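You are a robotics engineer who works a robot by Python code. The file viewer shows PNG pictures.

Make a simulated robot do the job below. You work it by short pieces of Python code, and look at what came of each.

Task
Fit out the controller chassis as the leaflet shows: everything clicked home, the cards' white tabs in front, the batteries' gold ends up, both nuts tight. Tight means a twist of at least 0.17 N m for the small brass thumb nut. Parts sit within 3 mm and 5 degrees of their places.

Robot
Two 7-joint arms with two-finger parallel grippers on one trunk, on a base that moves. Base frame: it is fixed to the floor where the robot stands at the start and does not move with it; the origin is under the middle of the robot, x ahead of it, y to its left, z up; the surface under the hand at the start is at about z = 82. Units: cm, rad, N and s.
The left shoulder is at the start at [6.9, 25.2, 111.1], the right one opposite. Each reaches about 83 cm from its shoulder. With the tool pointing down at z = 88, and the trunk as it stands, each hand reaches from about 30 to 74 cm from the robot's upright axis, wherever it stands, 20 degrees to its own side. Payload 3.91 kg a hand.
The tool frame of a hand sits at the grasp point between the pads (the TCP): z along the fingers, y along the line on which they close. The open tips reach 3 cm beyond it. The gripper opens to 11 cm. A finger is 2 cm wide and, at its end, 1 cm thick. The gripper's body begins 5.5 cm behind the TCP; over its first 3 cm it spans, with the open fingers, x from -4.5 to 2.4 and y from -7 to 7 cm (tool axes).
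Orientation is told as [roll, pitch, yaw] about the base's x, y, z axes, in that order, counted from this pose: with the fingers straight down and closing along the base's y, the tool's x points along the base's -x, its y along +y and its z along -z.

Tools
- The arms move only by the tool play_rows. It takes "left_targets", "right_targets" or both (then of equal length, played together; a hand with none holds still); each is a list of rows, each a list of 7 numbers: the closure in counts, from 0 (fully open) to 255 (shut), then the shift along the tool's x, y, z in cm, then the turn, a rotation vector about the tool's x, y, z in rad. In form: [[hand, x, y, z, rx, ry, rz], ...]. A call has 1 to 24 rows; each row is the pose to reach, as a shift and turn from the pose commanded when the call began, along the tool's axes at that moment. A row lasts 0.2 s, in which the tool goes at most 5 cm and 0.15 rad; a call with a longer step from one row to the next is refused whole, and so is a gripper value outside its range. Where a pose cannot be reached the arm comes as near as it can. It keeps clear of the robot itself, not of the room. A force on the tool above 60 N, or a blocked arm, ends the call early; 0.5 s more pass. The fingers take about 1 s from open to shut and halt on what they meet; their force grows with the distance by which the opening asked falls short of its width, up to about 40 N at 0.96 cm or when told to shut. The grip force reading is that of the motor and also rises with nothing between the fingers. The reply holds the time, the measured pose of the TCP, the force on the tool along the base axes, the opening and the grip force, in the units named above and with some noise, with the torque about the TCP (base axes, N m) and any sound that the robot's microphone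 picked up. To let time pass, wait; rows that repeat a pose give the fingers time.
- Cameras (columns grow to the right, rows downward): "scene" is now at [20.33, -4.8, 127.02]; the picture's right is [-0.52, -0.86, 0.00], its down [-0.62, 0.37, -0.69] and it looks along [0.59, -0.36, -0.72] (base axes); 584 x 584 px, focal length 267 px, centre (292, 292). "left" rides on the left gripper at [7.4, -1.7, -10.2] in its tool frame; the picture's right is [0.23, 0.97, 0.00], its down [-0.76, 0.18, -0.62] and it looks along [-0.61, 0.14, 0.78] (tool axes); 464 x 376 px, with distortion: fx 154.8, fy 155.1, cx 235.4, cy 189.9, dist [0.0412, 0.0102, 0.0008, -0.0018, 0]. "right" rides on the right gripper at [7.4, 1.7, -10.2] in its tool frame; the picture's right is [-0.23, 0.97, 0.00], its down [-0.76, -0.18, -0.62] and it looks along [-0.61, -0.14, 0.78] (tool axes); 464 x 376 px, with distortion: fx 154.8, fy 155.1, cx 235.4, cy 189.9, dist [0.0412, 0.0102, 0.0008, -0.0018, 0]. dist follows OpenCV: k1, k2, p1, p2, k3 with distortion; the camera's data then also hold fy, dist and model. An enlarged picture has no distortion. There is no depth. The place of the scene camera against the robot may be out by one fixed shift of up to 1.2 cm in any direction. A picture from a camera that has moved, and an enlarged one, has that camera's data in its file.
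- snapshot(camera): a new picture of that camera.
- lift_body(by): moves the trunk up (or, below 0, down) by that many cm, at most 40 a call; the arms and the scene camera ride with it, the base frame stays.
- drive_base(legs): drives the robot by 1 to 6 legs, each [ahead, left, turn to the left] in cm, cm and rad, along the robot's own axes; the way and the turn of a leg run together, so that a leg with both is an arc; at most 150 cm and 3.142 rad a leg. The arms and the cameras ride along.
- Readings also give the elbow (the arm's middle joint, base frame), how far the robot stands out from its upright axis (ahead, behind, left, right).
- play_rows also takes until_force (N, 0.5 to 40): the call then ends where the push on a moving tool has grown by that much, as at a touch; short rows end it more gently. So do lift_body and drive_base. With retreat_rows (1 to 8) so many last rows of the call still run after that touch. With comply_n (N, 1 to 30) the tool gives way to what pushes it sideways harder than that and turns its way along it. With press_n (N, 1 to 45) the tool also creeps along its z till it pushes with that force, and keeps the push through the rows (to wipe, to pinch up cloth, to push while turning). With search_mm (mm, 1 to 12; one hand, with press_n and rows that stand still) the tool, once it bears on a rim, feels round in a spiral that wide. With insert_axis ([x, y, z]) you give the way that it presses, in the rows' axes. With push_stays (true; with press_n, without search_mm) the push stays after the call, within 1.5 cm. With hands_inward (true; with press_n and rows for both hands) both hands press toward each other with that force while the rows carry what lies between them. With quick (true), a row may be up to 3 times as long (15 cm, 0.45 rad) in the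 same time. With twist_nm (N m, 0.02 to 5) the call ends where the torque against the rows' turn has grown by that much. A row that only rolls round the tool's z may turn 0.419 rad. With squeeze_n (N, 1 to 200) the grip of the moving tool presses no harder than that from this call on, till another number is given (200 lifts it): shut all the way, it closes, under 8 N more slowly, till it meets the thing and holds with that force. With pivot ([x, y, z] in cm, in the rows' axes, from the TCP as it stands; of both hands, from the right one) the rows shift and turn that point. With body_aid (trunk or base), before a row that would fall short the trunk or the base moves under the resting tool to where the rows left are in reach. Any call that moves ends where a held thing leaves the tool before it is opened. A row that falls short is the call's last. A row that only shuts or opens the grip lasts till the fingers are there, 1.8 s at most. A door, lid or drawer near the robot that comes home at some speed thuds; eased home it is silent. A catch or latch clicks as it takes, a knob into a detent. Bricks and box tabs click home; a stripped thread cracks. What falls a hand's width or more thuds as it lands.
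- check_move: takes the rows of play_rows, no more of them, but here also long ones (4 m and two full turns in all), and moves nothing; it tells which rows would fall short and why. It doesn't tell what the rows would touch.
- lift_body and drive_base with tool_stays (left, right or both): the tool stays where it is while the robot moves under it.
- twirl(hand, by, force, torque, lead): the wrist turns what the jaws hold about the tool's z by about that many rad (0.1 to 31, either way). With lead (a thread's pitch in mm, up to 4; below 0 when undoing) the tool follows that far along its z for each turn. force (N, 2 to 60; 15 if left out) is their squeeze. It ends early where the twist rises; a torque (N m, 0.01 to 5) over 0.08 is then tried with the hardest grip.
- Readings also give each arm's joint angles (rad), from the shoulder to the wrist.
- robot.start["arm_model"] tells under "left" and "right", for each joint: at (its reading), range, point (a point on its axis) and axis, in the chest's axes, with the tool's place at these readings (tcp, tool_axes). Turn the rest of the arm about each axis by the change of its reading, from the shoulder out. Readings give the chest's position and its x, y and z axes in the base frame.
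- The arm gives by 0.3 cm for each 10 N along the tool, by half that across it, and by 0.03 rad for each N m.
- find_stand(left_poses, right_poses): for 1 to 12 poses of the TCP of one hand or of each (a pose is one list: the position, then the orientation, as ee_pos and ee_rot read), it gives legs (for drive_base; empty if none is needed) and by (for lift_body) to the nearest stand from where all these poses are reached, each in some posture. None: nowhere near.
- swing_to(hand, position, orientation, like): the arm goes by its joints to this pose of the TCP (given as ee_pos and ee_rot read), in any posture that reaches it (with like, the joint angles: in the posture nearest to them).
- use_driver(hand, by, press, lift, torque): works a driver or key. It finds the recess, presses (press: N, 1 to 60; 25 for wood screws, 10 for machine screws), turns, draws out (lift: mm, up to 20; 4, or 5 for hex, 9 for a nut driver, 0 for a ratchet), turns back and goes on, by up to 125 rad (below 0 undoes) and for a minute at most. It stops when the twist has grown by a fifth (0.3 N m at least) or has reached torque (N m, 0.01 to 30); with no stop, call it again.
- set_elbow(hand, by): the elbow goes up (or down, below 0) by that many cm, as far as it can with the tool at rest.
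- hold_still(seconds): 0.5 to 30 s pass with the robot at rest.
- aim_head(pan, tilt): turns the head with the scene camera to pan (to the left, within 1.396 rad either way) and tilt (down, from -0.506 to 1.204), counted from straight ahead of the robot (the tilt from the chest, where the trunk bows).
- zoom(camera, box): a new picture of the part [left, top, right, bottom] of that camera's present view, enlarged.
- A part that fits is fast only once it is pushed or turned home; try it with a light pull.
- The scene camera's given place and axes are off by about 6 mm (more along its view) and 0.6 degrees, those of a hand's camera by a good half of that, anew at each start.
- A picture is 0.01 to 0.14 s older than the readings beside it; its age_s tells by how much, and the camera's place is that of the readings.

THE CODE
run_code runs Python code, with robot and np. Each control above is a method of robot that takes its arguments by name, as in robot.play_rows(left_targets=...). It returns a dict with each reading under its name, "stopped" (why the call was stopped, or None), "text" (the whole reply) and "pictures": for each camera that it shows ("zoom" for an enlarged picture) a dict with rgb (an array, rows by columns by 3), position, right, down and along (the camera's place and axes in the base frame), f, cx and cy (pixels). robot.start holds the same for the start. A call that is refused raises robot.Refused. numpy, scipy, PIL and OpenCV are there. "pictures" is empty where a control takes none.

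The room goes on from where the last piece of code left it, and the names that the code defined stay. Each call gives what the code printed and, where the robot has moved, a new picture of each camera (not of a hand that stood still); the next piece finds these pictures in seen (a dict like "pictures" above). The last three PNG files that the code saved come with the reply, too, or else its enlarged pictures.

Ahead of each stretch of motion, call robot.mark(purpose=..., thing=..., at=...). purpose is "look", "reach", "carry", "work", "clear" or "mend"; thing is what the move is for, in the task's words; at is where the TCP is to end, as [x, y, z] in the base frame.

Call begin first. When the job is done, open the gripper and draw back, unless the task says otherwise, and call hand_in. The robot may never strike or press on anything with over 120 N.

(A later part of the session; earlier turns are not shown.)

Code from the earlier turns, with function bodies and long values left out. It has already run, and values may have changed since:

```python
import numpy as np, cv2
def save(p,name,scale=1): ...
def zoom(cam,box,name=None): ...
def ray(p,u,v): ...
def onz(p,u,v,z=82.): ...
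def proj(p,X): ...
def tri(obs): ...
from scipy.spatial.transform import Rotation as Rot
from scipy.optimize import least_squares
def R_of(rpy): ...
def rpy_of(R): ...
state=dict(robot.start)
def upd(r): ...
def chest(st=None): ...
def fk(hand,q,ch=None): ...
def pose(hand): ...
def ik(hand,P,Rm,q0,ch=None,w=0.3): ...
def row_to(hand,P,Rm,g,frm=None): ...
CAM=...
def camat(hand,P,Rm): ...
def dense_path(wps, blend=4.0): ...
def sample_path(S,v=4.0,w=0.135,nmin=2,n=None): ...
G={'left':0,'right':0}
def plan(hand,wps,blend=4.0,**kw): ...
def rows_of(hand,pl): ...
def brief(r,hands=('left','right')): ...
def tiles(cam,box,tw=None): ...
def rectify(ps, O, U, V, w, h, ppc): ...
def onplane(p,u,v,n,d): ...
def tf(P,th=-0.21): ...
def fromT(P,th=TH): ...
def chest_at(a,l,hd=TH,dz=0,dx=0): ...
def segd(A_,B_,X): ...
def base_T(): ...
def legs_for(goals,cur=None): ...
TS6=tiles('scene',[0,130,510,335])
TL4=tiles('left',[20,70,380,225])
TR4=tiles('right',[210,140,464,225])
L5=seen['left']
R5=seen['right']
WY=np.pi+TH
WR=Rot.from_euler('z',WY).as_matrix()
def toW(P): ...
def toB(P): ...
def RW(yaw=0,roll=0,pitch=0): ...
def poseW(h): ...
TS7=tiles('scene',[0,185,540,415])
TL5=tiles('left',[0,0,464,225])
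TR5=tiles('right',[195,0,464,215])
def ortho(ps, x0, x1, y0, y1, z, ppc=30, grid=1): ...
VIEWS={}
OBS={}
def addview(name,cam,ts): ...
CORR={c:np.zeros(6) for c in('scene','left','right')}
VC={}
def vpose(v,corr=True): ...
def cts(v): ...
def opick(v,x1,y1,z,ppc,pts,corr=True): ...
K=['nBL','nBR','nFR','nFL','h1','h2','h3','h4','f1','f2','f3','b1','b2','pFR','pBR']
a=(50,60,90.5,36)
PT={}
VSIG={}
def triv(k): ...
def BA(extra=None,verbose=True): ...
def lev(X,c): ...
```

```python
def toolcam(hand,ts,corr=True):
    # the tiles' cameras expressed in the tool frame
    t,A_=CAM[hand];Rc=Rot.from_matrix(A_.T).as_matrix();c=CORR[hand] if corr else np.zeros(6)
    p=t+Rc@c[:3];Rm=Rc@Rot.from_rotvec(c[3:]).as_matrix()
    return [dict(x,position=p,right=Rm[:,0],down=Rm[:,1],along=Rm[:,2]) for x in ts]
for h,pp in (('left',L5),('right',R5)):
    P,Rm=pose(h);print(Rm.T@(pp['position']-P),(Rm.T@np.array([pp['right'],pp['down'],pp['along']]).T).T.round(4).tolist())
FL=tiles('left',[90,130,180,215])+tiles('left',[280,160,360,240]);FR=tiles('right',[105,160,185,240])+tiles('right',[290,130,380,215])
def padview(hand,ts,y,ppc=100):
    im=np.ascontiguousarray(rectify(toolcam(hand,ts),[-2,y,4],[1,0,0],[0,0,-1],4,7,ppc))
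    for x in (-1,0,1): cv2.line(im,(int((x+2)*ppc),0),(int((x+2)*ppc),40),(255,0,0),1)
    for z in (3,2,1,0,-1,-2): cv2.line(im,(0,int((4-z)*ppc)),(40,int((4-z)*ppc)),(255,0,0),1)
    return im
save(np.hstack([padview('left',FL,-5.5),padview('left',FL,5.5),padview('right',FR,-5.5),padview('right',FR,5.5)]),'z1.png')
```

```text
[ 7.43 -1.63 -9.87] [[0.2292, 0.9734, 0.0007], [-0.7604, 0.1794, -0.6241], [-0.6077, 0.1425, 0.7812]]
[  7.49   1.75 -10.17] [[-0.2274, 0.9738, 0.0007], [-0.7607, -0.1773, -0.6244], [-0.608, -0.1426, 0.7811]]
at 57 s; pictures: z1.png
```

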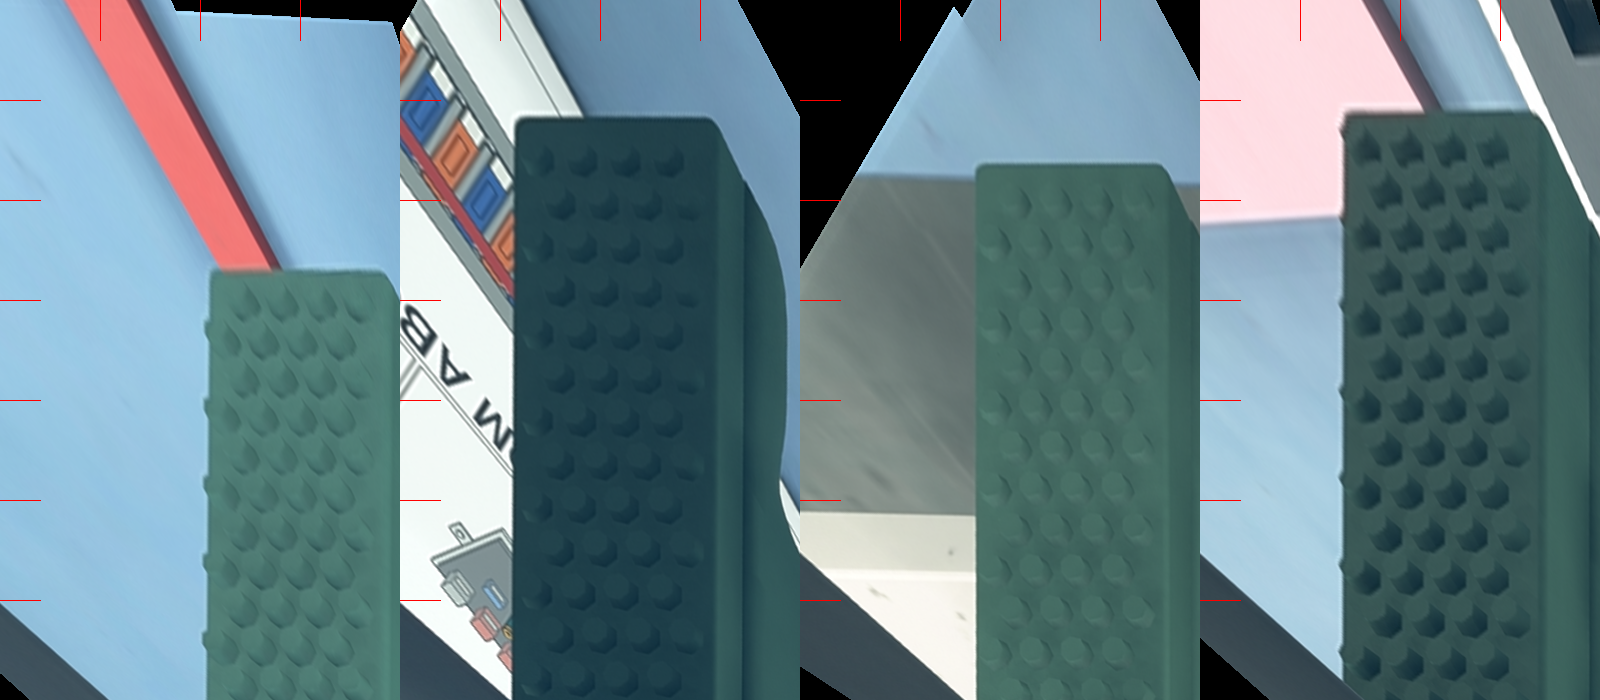

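```python
oldCAM={k:v for k,v in CAM.items()}
FOBS=[]  # (hand, nominal-camera ray, side, half opening, kind)
def fpick(hand,y,u,v,w,kind='corner',ppc=100):
    c=toolcam(hand,[{}])[0];X=np.array([-2+(u+.5)/ppc,y,4-(v+.5)/ppc]);d=np.array([c['right'],c['down'],c['along']])@(X-c['position'])
    FOBS.append((hand,d/np.linalg.norm(d),np.sign(y),w/2,kind))
fpick('left',-5.5,209.5,270,11);fpick('left',5.5,114,117,11);fpick('right',-5.5,176,164,11);fpick('right',5.5,143,112,11)
def mk(sf,cp,s):
    cf=np.sqrt(1-sf*sf);sp=np.sqrt(1-cp*cp)
    return np.array([[s*sf,cf,0],[-cp*cf,s*cp*sf,-sp],[-sp*cf,s*sp*sf,cp]])
CAM={'left':(np.array([7.4,-1.72,-10.2]),mk(0.2281,0.7817,1)),'right':(np.array([7.4,1.72,-10.2]),mk(0.2281,0.7817,-1))}
def fing(c):
    o=[]
    for hand in('left','right'):
        t,A_=CAM[hand];p=t+A_.T@c[hand][:3];Rm=A_.T@Rot.from_rotvec(c[hand][3:]).as_matrix()
        for h,d,s,w,k in FOBS:
            if h==hand:
                X=np.array([-0.97,s*(w+0.03),2.95]);dd=Rm@d;e=np.cross(dd,X-p);o+=list(e/0.04)
    return o
def extra(X,c): return lev(X,c)+fing(c)
WY+=0.0064;WR=Rot.from_euler('z',WY).as_matrix()
BA(extra);print(np.array(fing(CORR))*0.04)
for k in PT: print(k,PT[k],end='; ')
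zt=PT['wB'][2];zr=PT['c1'][2]
save(np.vstack([ortho(cts(v),31.5,46,-12,20,zt,40) for v in('S7','L5')]),'z1.png')
```

```text
rms 0.3714730496170544
scene [-0.61 -0.01 -0.49] [ 0.21  0.26 -0.23] sd [0.09 0.09 0.07] [0.11 0.09 0.08]
left [0.1  0.1  0.62] [ 0.13  0.04 -0.01] sd [0.04 0.04 0.07] [0.12 0.1  0.09]
right [0.22 0.07 0.93] [0.19 0.1  0.02] sd [0.05 0.05 0.07] [0.13 0.14 0.1 ]
  L4 [ 0.   -0.    0.02] [ 0.01 -0.02 -0.01]
  L5 [-0.02  0.02 -0.03] [-0.02  0.01 -0.  ]
  R4 [-0.03  0.   -0.01] [-0.03 -0.07 -0.01]
  R5 [ 0.04 -0.03  0.02] [0.06 0.08 0.01]
  S6 [ 0.02  0.01 -0.03] [0.02 0.   0.  ]
  S7 [-0.02 -0.01  0.03] [-0.02 -0.   -0.  ]
pt sd [0.09 0.08 0.1 ]
[-0.03  0.02 -0.01  0.01 -0.    0.01  0.01 -0.01 -0.    0.   -0.02  0.01]
pFL [30.31 22.24 82.51]; pBL [47.19 22.27 82.52]; tabB [39.92 24.47 82.15]; tabF [37.58 24.47 82.09]; wB [44.71 17.92 88.01]; wF [32.9  17.91 88.01]; gB [43.83 17.9  82.62]; wFb [32.89 17.87 82.66]; r1 [43.04 16.51 83.36]; r4 [43.07  5.73 83.36]; r8 [43.09 -8.65 83.36]; nBL [ 46.2  -17.68  83.62]; nBR [ 46.27 -37.03  83.61]; nFR [ 31.53 -37.06  83.62]; nFL [ 31.5  -17.71  83.61]; h1 [ 44.71 -19.21  83.62]; h2 [ 44.71 -23.99  83.62]; h3 [ 44.74 -28.79  83.62]; h4 [ 44.74 -33.6   83.62]; f1 [ 38.91 -21.62  83.62]; f2 [ 38.95 -26.43  83.62]; f3 [ 38.95 -31.21  83.62]; b1 [ 33.69 -24.98  83.62]; b2 [ 33.71 -29.8   83.62]; pFR [ 30.46 -37.65  82.52]; pBR [ 47.33 -37.57  82.51]; c1 [46.55 32.07 90.14]; c2 [46.56 35.71 90.14]; c3 [46.56 39.32 90.11]; c5 [46.54 46.51 90.12]; c6 [46.51 50.08 90.12]; c8 [46.49 57.27 90.13]; t1 [37.21 31.92 90.58]; t2 [37.19 35.5  90.59]; t3 [37.17 39.09 90.62]; t5 [37.16 46.31 90.6 ]; t6 [37.13 49.88 90.64]; t8 [37.12 57.06 90.66]; k1 [42.96 31.31 91.86]; k2 [42.96 34.92 91.84]; k3 [42.95 38.55 91.82]; k4 [42.92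 42.88 91.84]; k5 [42.95 45.74 91.84]; k6 [42.94 49.33 91.84]; k7 [42.94 53.75 91.78]; k8 [42.9  56.5  91.85];
at 57 s; pictures: z1.png
```

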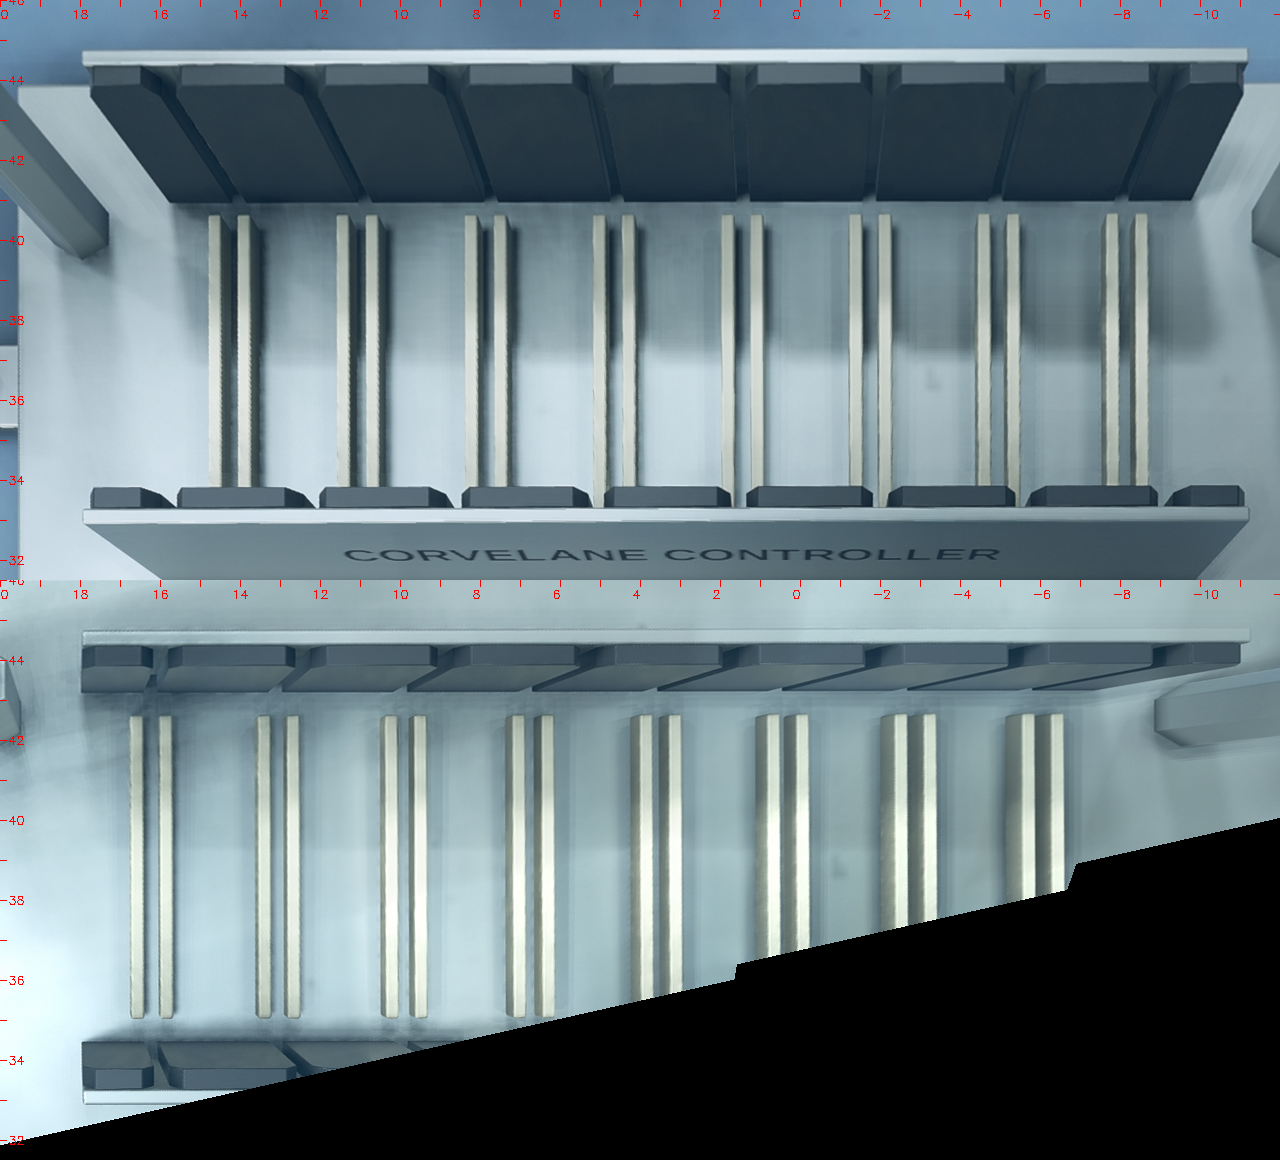

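```python
def rectW(v,O,U,V,w,h,ppc):
    return np.ascontiguousarray(rectify(cts(v),toB(O),WR@np.array(U,float),WR@np.array(V,float),w,h,ppc))
def side(v,y,x0,x1,z0,z1,ppc=50):
    im=rectW(v,[x0,y,z1],[1,0,0],[0,0,-1],x1-x0,z1-z0,ppc)
    for x in np.arange(np.ceil(x0),x1):
        u=int((x-x0)*ppc);cv2.line(im,(u,0),(u,8),(255,0,0),1);cv2.putText(im,'%g'%x,(u-8,20),0,0.4,(255,0,0),1)
    for z in np.arange(np.ceil(z0),z1):
        w=int((z1-z)*ppc);cv2.line(im,(0,w),(8,w),(255,0,0),1);cv2.putText(im,'%g'%z,(10,w+4),0,0.4,(255,0,0),1)
    return im
def front(v,x,y0,y1,z0,z1,ppc=50):
    im=rectW(v,[x,y1,z1],[0,-1,0],[0,0,-1],y1-y0,z1-z0,ppc)
    for y in np.arange(np.ceil(y0),y1):
        u=int((y1-y)*ppc);cv2.line(im,(u,0),(u,8),(255,0,0),1);cv2.putText(im,'%g'%y,(u-8,20),0,0.4,(255,0,0),1)
    for z in np.arange(np.ceil(z0),z1):
        w=int((z1-z)*ppc);cv2.line(im,(0,w),(8,w),(255,0,0),1);cv2.putText(im,'%g'%z,(10,w+4),0,0.4,(255,0,0),1)
    return im
save(np.hstack([side('S7',31.05,33,48,81,93),side('L5',31.05,33,48,81,93)]),'z1.png')
save(np.vstack([ortho(cts(v),33,48,27,59,90.12,45) for v in('L5',)]+[ortho(cts('L5'),37,45,27,59,91.83,45)]),'z2.png')
save(np.vstack([front(v,35.4,27,59,81,93,40) for v in('S6','L4','S7')]),'z3.png')
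```

```text
at 57 s; pictures: z1.png, z2.png, z3.png
```

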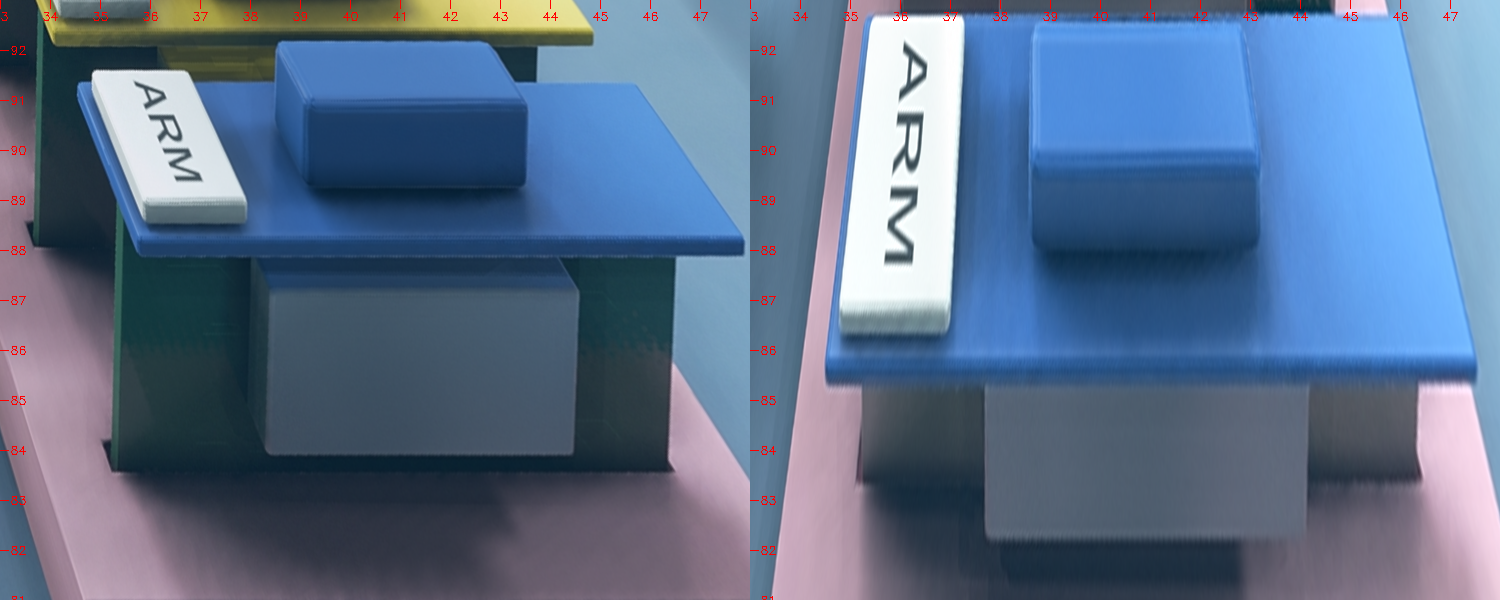

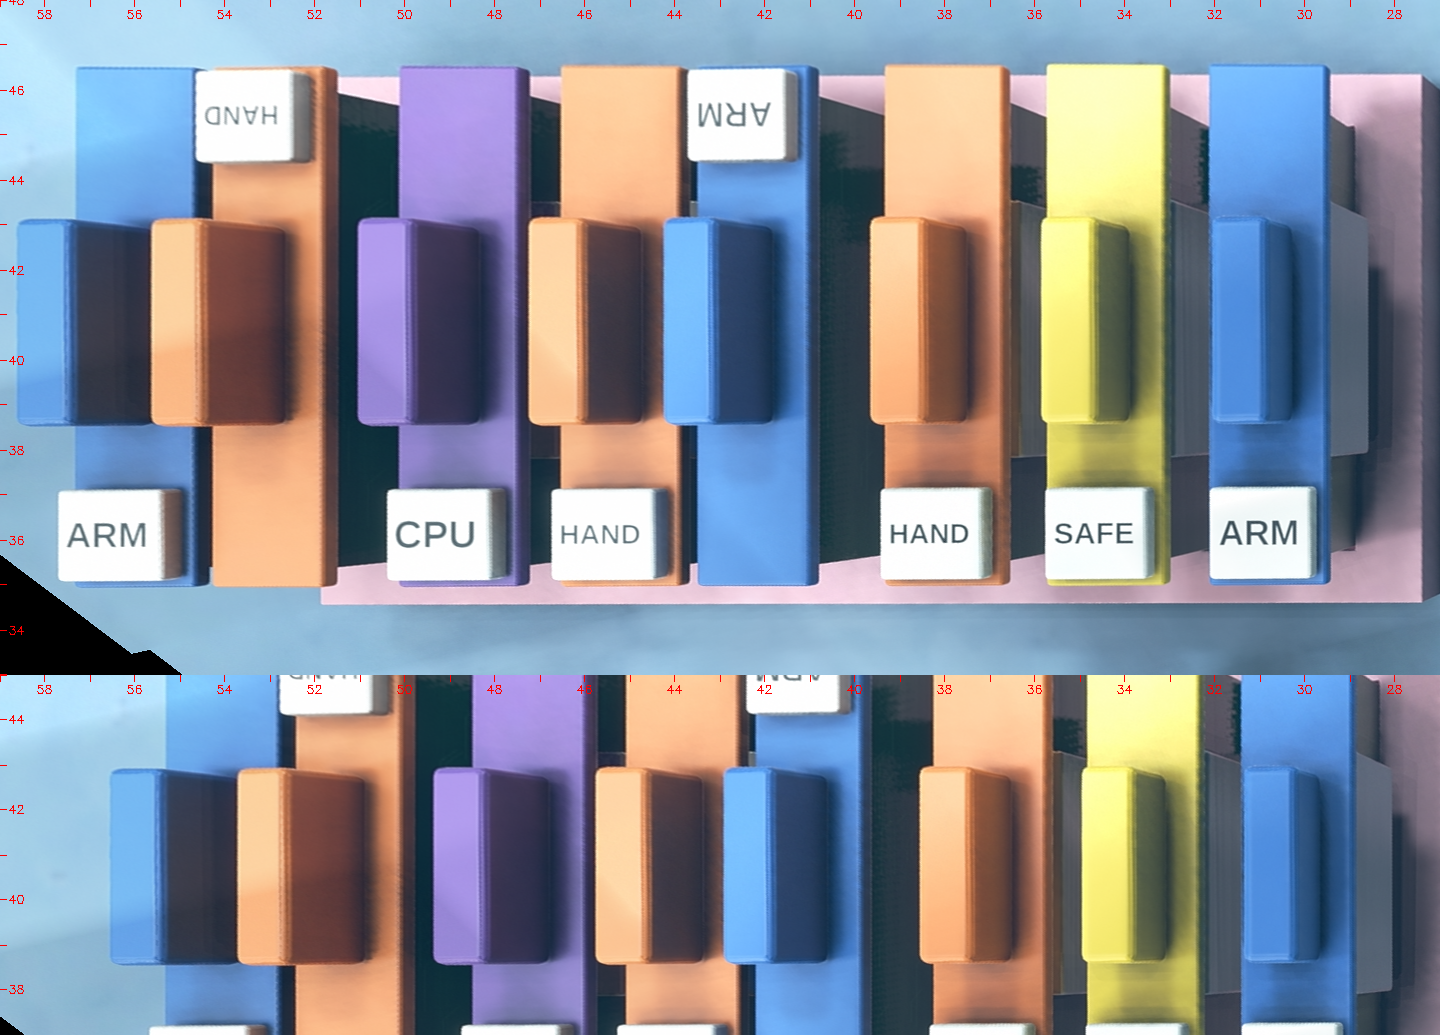

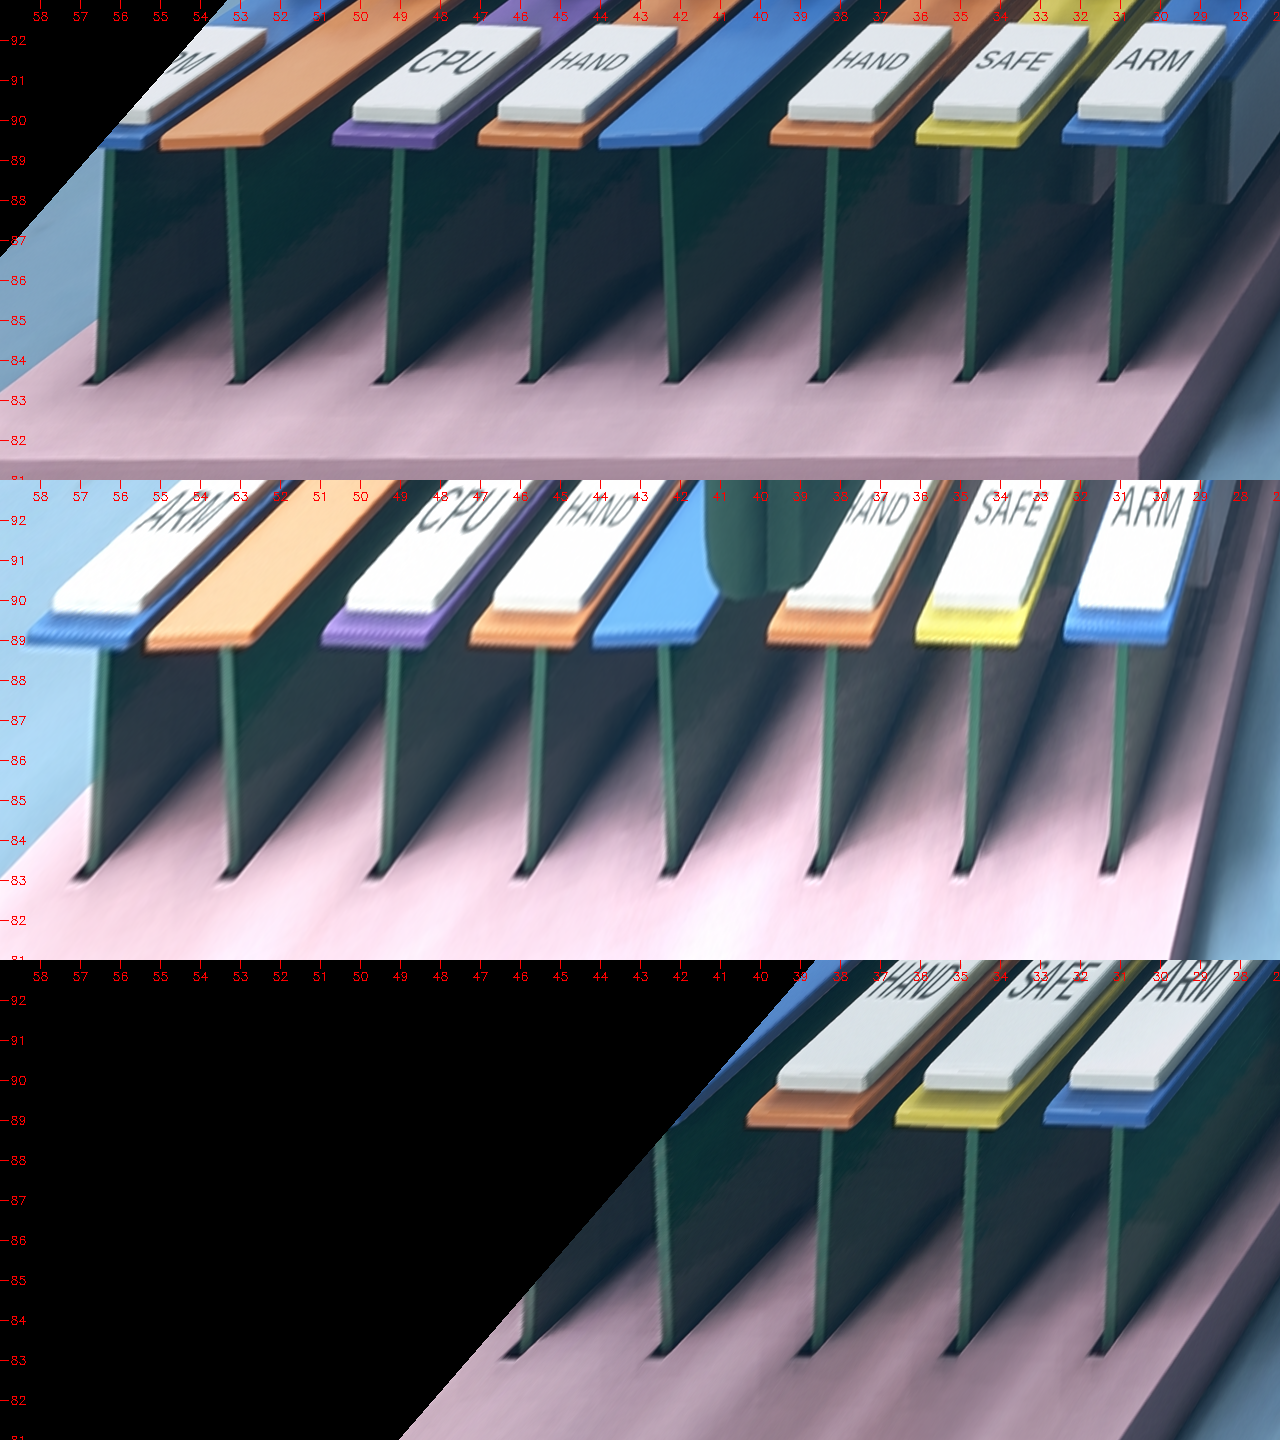

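```python
def campose(hand,p):
    t,A_=CAM[hand];B=Rot.from_matrix(np.array([p['right'],p['down'],p['along']]).T).as_matrix();Rm=B@A_
    return np.array(p['position'])-Rm@t,Rm
def fresh(hand):
    p=robot.snapshot(camera=hand)['pictures'][hand];P,Rm=campose(hand,p)
    state[hand+'_ee_pos']=list(P);state[hand+'_ee_rot']=list(rpy_of(Rm));return p
def gw(w): return int(round(255*(1-w/11.0)))
def show(h,r):
    P,e=poseW(h);print('t %.1f'%r['time_s'],h,'W',P.round(2),'rpy',np.array2string(e,precision=4),'F',np.array(r[h+'_contact_force'])@WR,'M',np.array(r[h+'_moment'])@WR,'w',r[h+'_gripper_width'],'gf',r[h+'_grip_force'],'| stopped:',r['stopped'])
    known=('time_s','left_','right_','trunk travel','robot x','stands out','chest','head pan','left joints allow','right joints allow')
    for l in r['text'].split('\n'):
        if not l.startswith(known): print('  |',l)
def go(hand,wps,blend=4.0,v=4.0,w=0.135,n=None,hold=0,check=False,quiet=False,**kw):
    W_=[(toB(x[0]),None if len(x)<2 else x[1],None if len(x)<3 else x[2]) for x in wps]
    pl=plan(hand,W_,blend=blend,v=v,w=w,n=n);pl=pl+[pl[-1]]*hold
    rows=rows_of(hand,pl);assert len(rows)<=24,len(rows)
    if check:
        t=robot.check_move(**{hand+'_targets':rows})['text'];print(len(rows),t);return t
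    r=upd(robot.play_rows(**{hand+'_targets':rows},**kw));G[hand]=rows[-1][0]
    if not quiet: show(hand,r)
    return r
def mark(purpose,thing,P): robot.mark(purpose=purpose,thing=thing,at=[float(x) for x in toB(P)])
fresh('left');fresh('right');print(poseW('left'),poseW('right'))
wps=[([41.2,47.5,103.5],RW(),gw(2.3)),([40.78,48.87,97.0],)]
t=go('left',wps,check=True)
if t.startswith('every'):
    mark('reach','purple CPU card',wps[-1][0]);r=go('left',wps,blend=5)
    print(r['left_joint angles'],toW(r['left_elbow']))
    fresh('left');print(poseW('left'))
```

```text
(array([ 45.94,  19.69, 113.71]), array([ 0.  , -0.  , -0.01])) (array([ 34.59, -32.36, 113.89]), array([ 0.  , -0.  , -0.02]))
11 every row is in reach
t 59.5 left W [40.91 48.61 97.07] rpy [ 0.001  0.002 -0.004] F [ 0.24 -0.16  0.3 ] M [0. 0. 0.] w 2.31 gf 0.2 | stopped: None
[2.22, 1.531, -1.555, 1.936, 1.63, -1.717, 0.415] [ 11.71  57.83 111.57]
(array([40.76, 48.62, 96.96]), array([ 0.  ,  0.  , -0.01]))
at 59 s; pictures: scene, left
```

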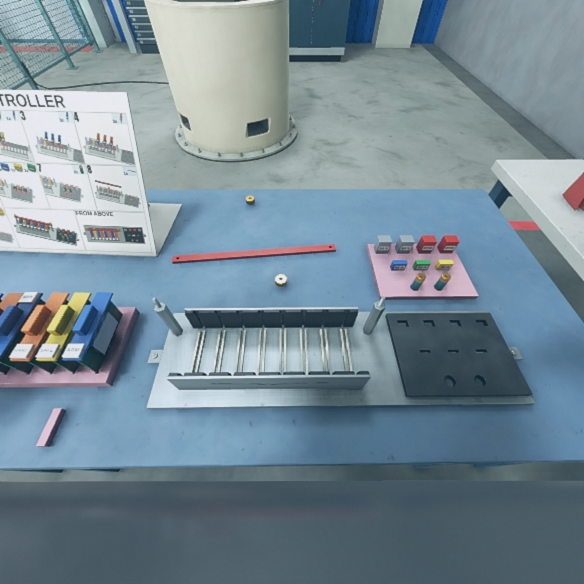

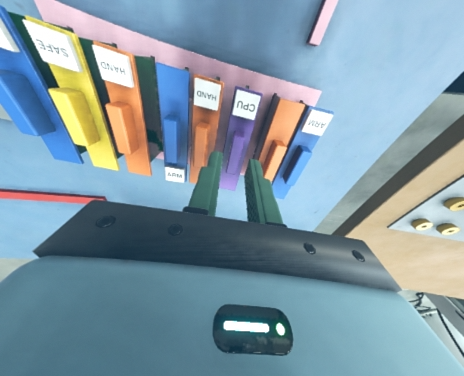

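```python
fresh('left');print(poseW('left'), campose('left',seen['left'])[0]-pose('left')[0])
TL6=tiles('left',[0,0,345,225]);addview('L6','left',TL6)
save(np.vstack([ortho(cts('L6'),33,48,27,59,90.12,45),ortho(cts('L6'),37,45,27,59,91.83,45)]),'z1.png')
FL2=tiles('left',[175,145,295,230])
save(np.hstack([padview('left',FL2,-1.155),padview('left',FL2,1.155)]),'z2.png')
save(zoom('left',[185,120,285,201]),'z3.png',2)
```

```text
(array([40.76, 48.62, 96.96]), array([ 0.  ,  0.  , -0.01])) [0. 0. 0.]
at 59 s; pictures: z1.png, z2.png, z3.png
```

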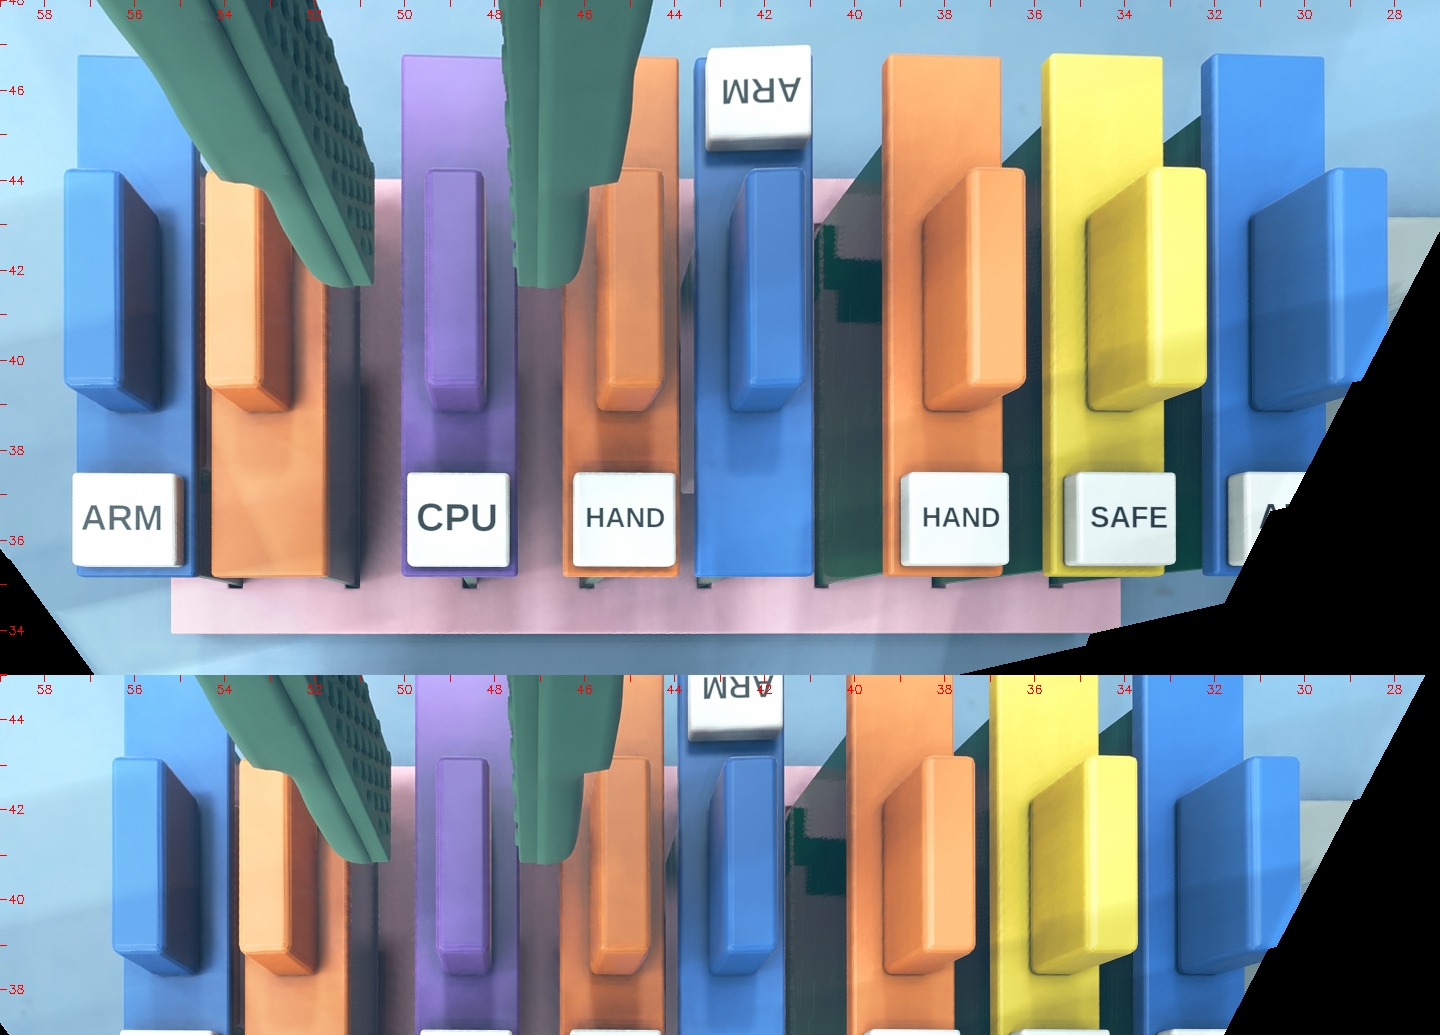

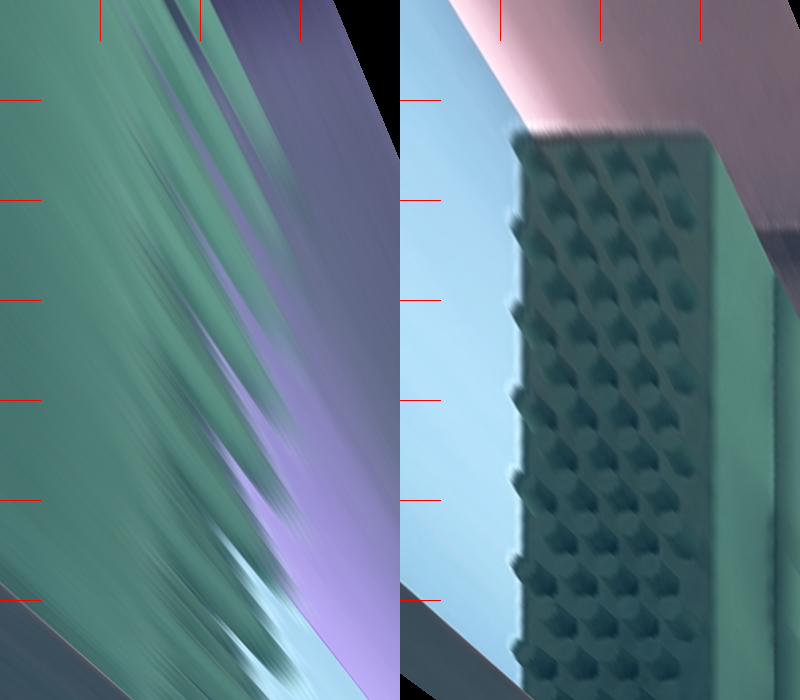

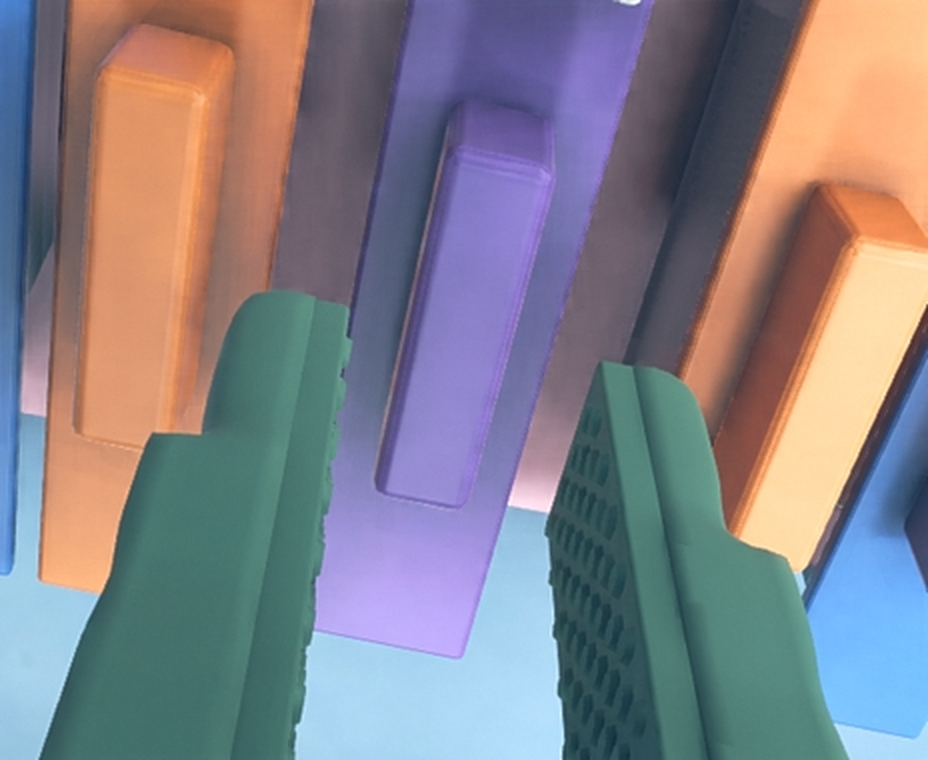

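```python
np.set_printoptions(precision=3,suppress=True,linewidth=170)
def cmp_(r):
    for h in('left','right'):
        p=robot.snapshot(camera=h)['pictures'][h];P,Rm=campose(h,p)
        q=r[h+'_joint angles'];Pf,Rf,_=fk(h,q,chest(r))
        print(h,'read',toW(r[h+'_ee_pos']),rpy_of(WR.T@R_of(r[h+'_ee_rot'])),'cam',toW(P),rpy_of(WR.T@Rm),'fk',toW(Pf),rpy_of(WR.T@Rf),p['age_s'])
    print(r['chest position'],r['robot x, y, heading'])
cmp_(r)
r=upd(robot.hold_still(seconds=0.5));cmp_(r)
p=zoom('left',[185,120,285,201],'z1.png')
print(r['text'])
```

```text
left read [40.907 48.605 97.07 ] [ 0.001  0.002 -0.004] cam [40.763 48.621 96.96 ] [ 0.004  0.002 -0.006] fk [40.806 48.67  97.26 ] [ 0.003  0.    -0.005] 0.083
right read [ 34.704 -32.382 114.03 ] [ 0.002 -0.001 -0.019] cam [ 34.613 -32.229 113.956] [ 0.002 -0.001 -0.02 ] fk [ 34.699 -32.299 113.984] [ 0.003 -0.001 -0.02 ] 0.08
[106.75, -39.93, 111.96] [111.85, -40.99, 2.933]
left read [40.778 48.589 97.21 ] [ 0.003  0.001 -0.004] cam [40.758 48.595 97.008] [ 0.004  0.001 -0.006] fk [40.797 48.643 97.263] [ 0.003  0.    -0.004] 0.092
right read [ 34.704 -32.382 114.02 ] [ 0.001 -0.001 -0.019] cam [ 34.614 -32.24  113.946] [ 0.002 -0.001 -0.02 ] fk [ 34.7   -32.301 113.981] [ 0.003 -0.    -0.02 ] 0.089
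[106.75, -39.93, 111.96] [111.85, -40.99, 2.933]
time_s: 60.0
left_ee_pos: [62.11, -80.33, 97.21]
left_ee_rot: [0.003, 0.001, 2.934]
left_contact_force: [-1.0, 0.4, 1.0]
left_mean force: [-0.15, 0.06, -0.32]
left_moment: [0.04, -0.01, 0.03]
left_gripper_width: 2.31
left_grip_force: 0.0
left_joint angles: [2.22, 1.531, -1.555, 1.937, 1.63, -1.717, 0.417]
left_elbow: [88.71, -95.26, 111.57]
right_ee_pos: [84.43, -2.26, 114.02]
right_ee_rot: [0.001, -0.001, 2.919]
right_contact_force: [0.8, -1.0, 0.7]
right_mean force: [0.39, 0.01, -0.24]
right_moment: [0.03, 0.02, 0.0]
right_gripper_width: 11.01
right_grip_force: 0.1
right_joint angles: [0.298, 2.089, 0.728, 2.131, 2.255, -1.658, 0.848]
right_elbow: [110.44, 13.69, 128.36]
trunk travel left (down, up): [-37.5, 13.9]
robot x, y, heading: [111.85, -40.99, 2.933]
stands out: [45.1, 30.0, 64.6, 61.0]
chest position: [106.75, -39.93, 111.96]
chest axes: [[-0.8539, 0.1857, -0.4862], [-0.2125, -0.9772, 0.0], [-0.4751, 0.1033, 0.8739]]
head pan, tilt: [0.0, 0.948]
at 60 s; pictures: scene, z1.png
```

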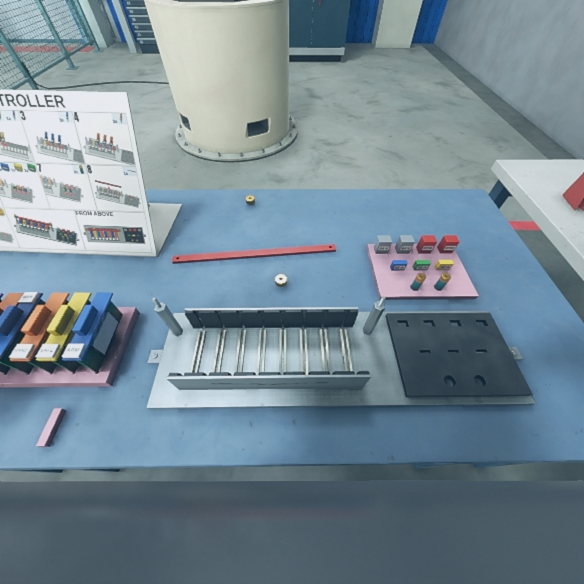

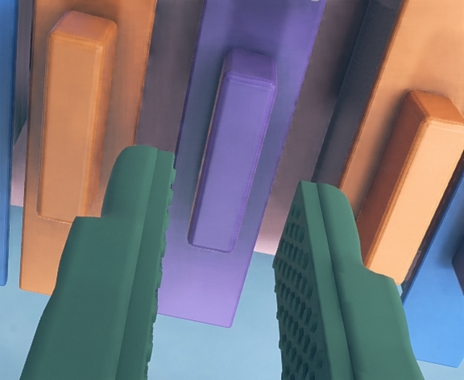

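```python
TL6=tiles('left',[0,0,345,225]);addview('L6','left',TL6)
save(np.vstack([ortho(cts('L6'),33,48,27,59,90.12,45),ortho(cts('L6'),37,45,27,59,91.83,45)]),'z1.png')
save(np.vstack([ortho(cts(v),31,48,27,59,83.5,45) for v in('L6','L5')]),'z2.png')
save(np.vstack([ortho(cts(v),31,48,27,59,83.5,45) for v in('S7','L4')]),'z3.png')
```

```text
at 60 s; pictures: z1.png, z2.png, z3.png
```

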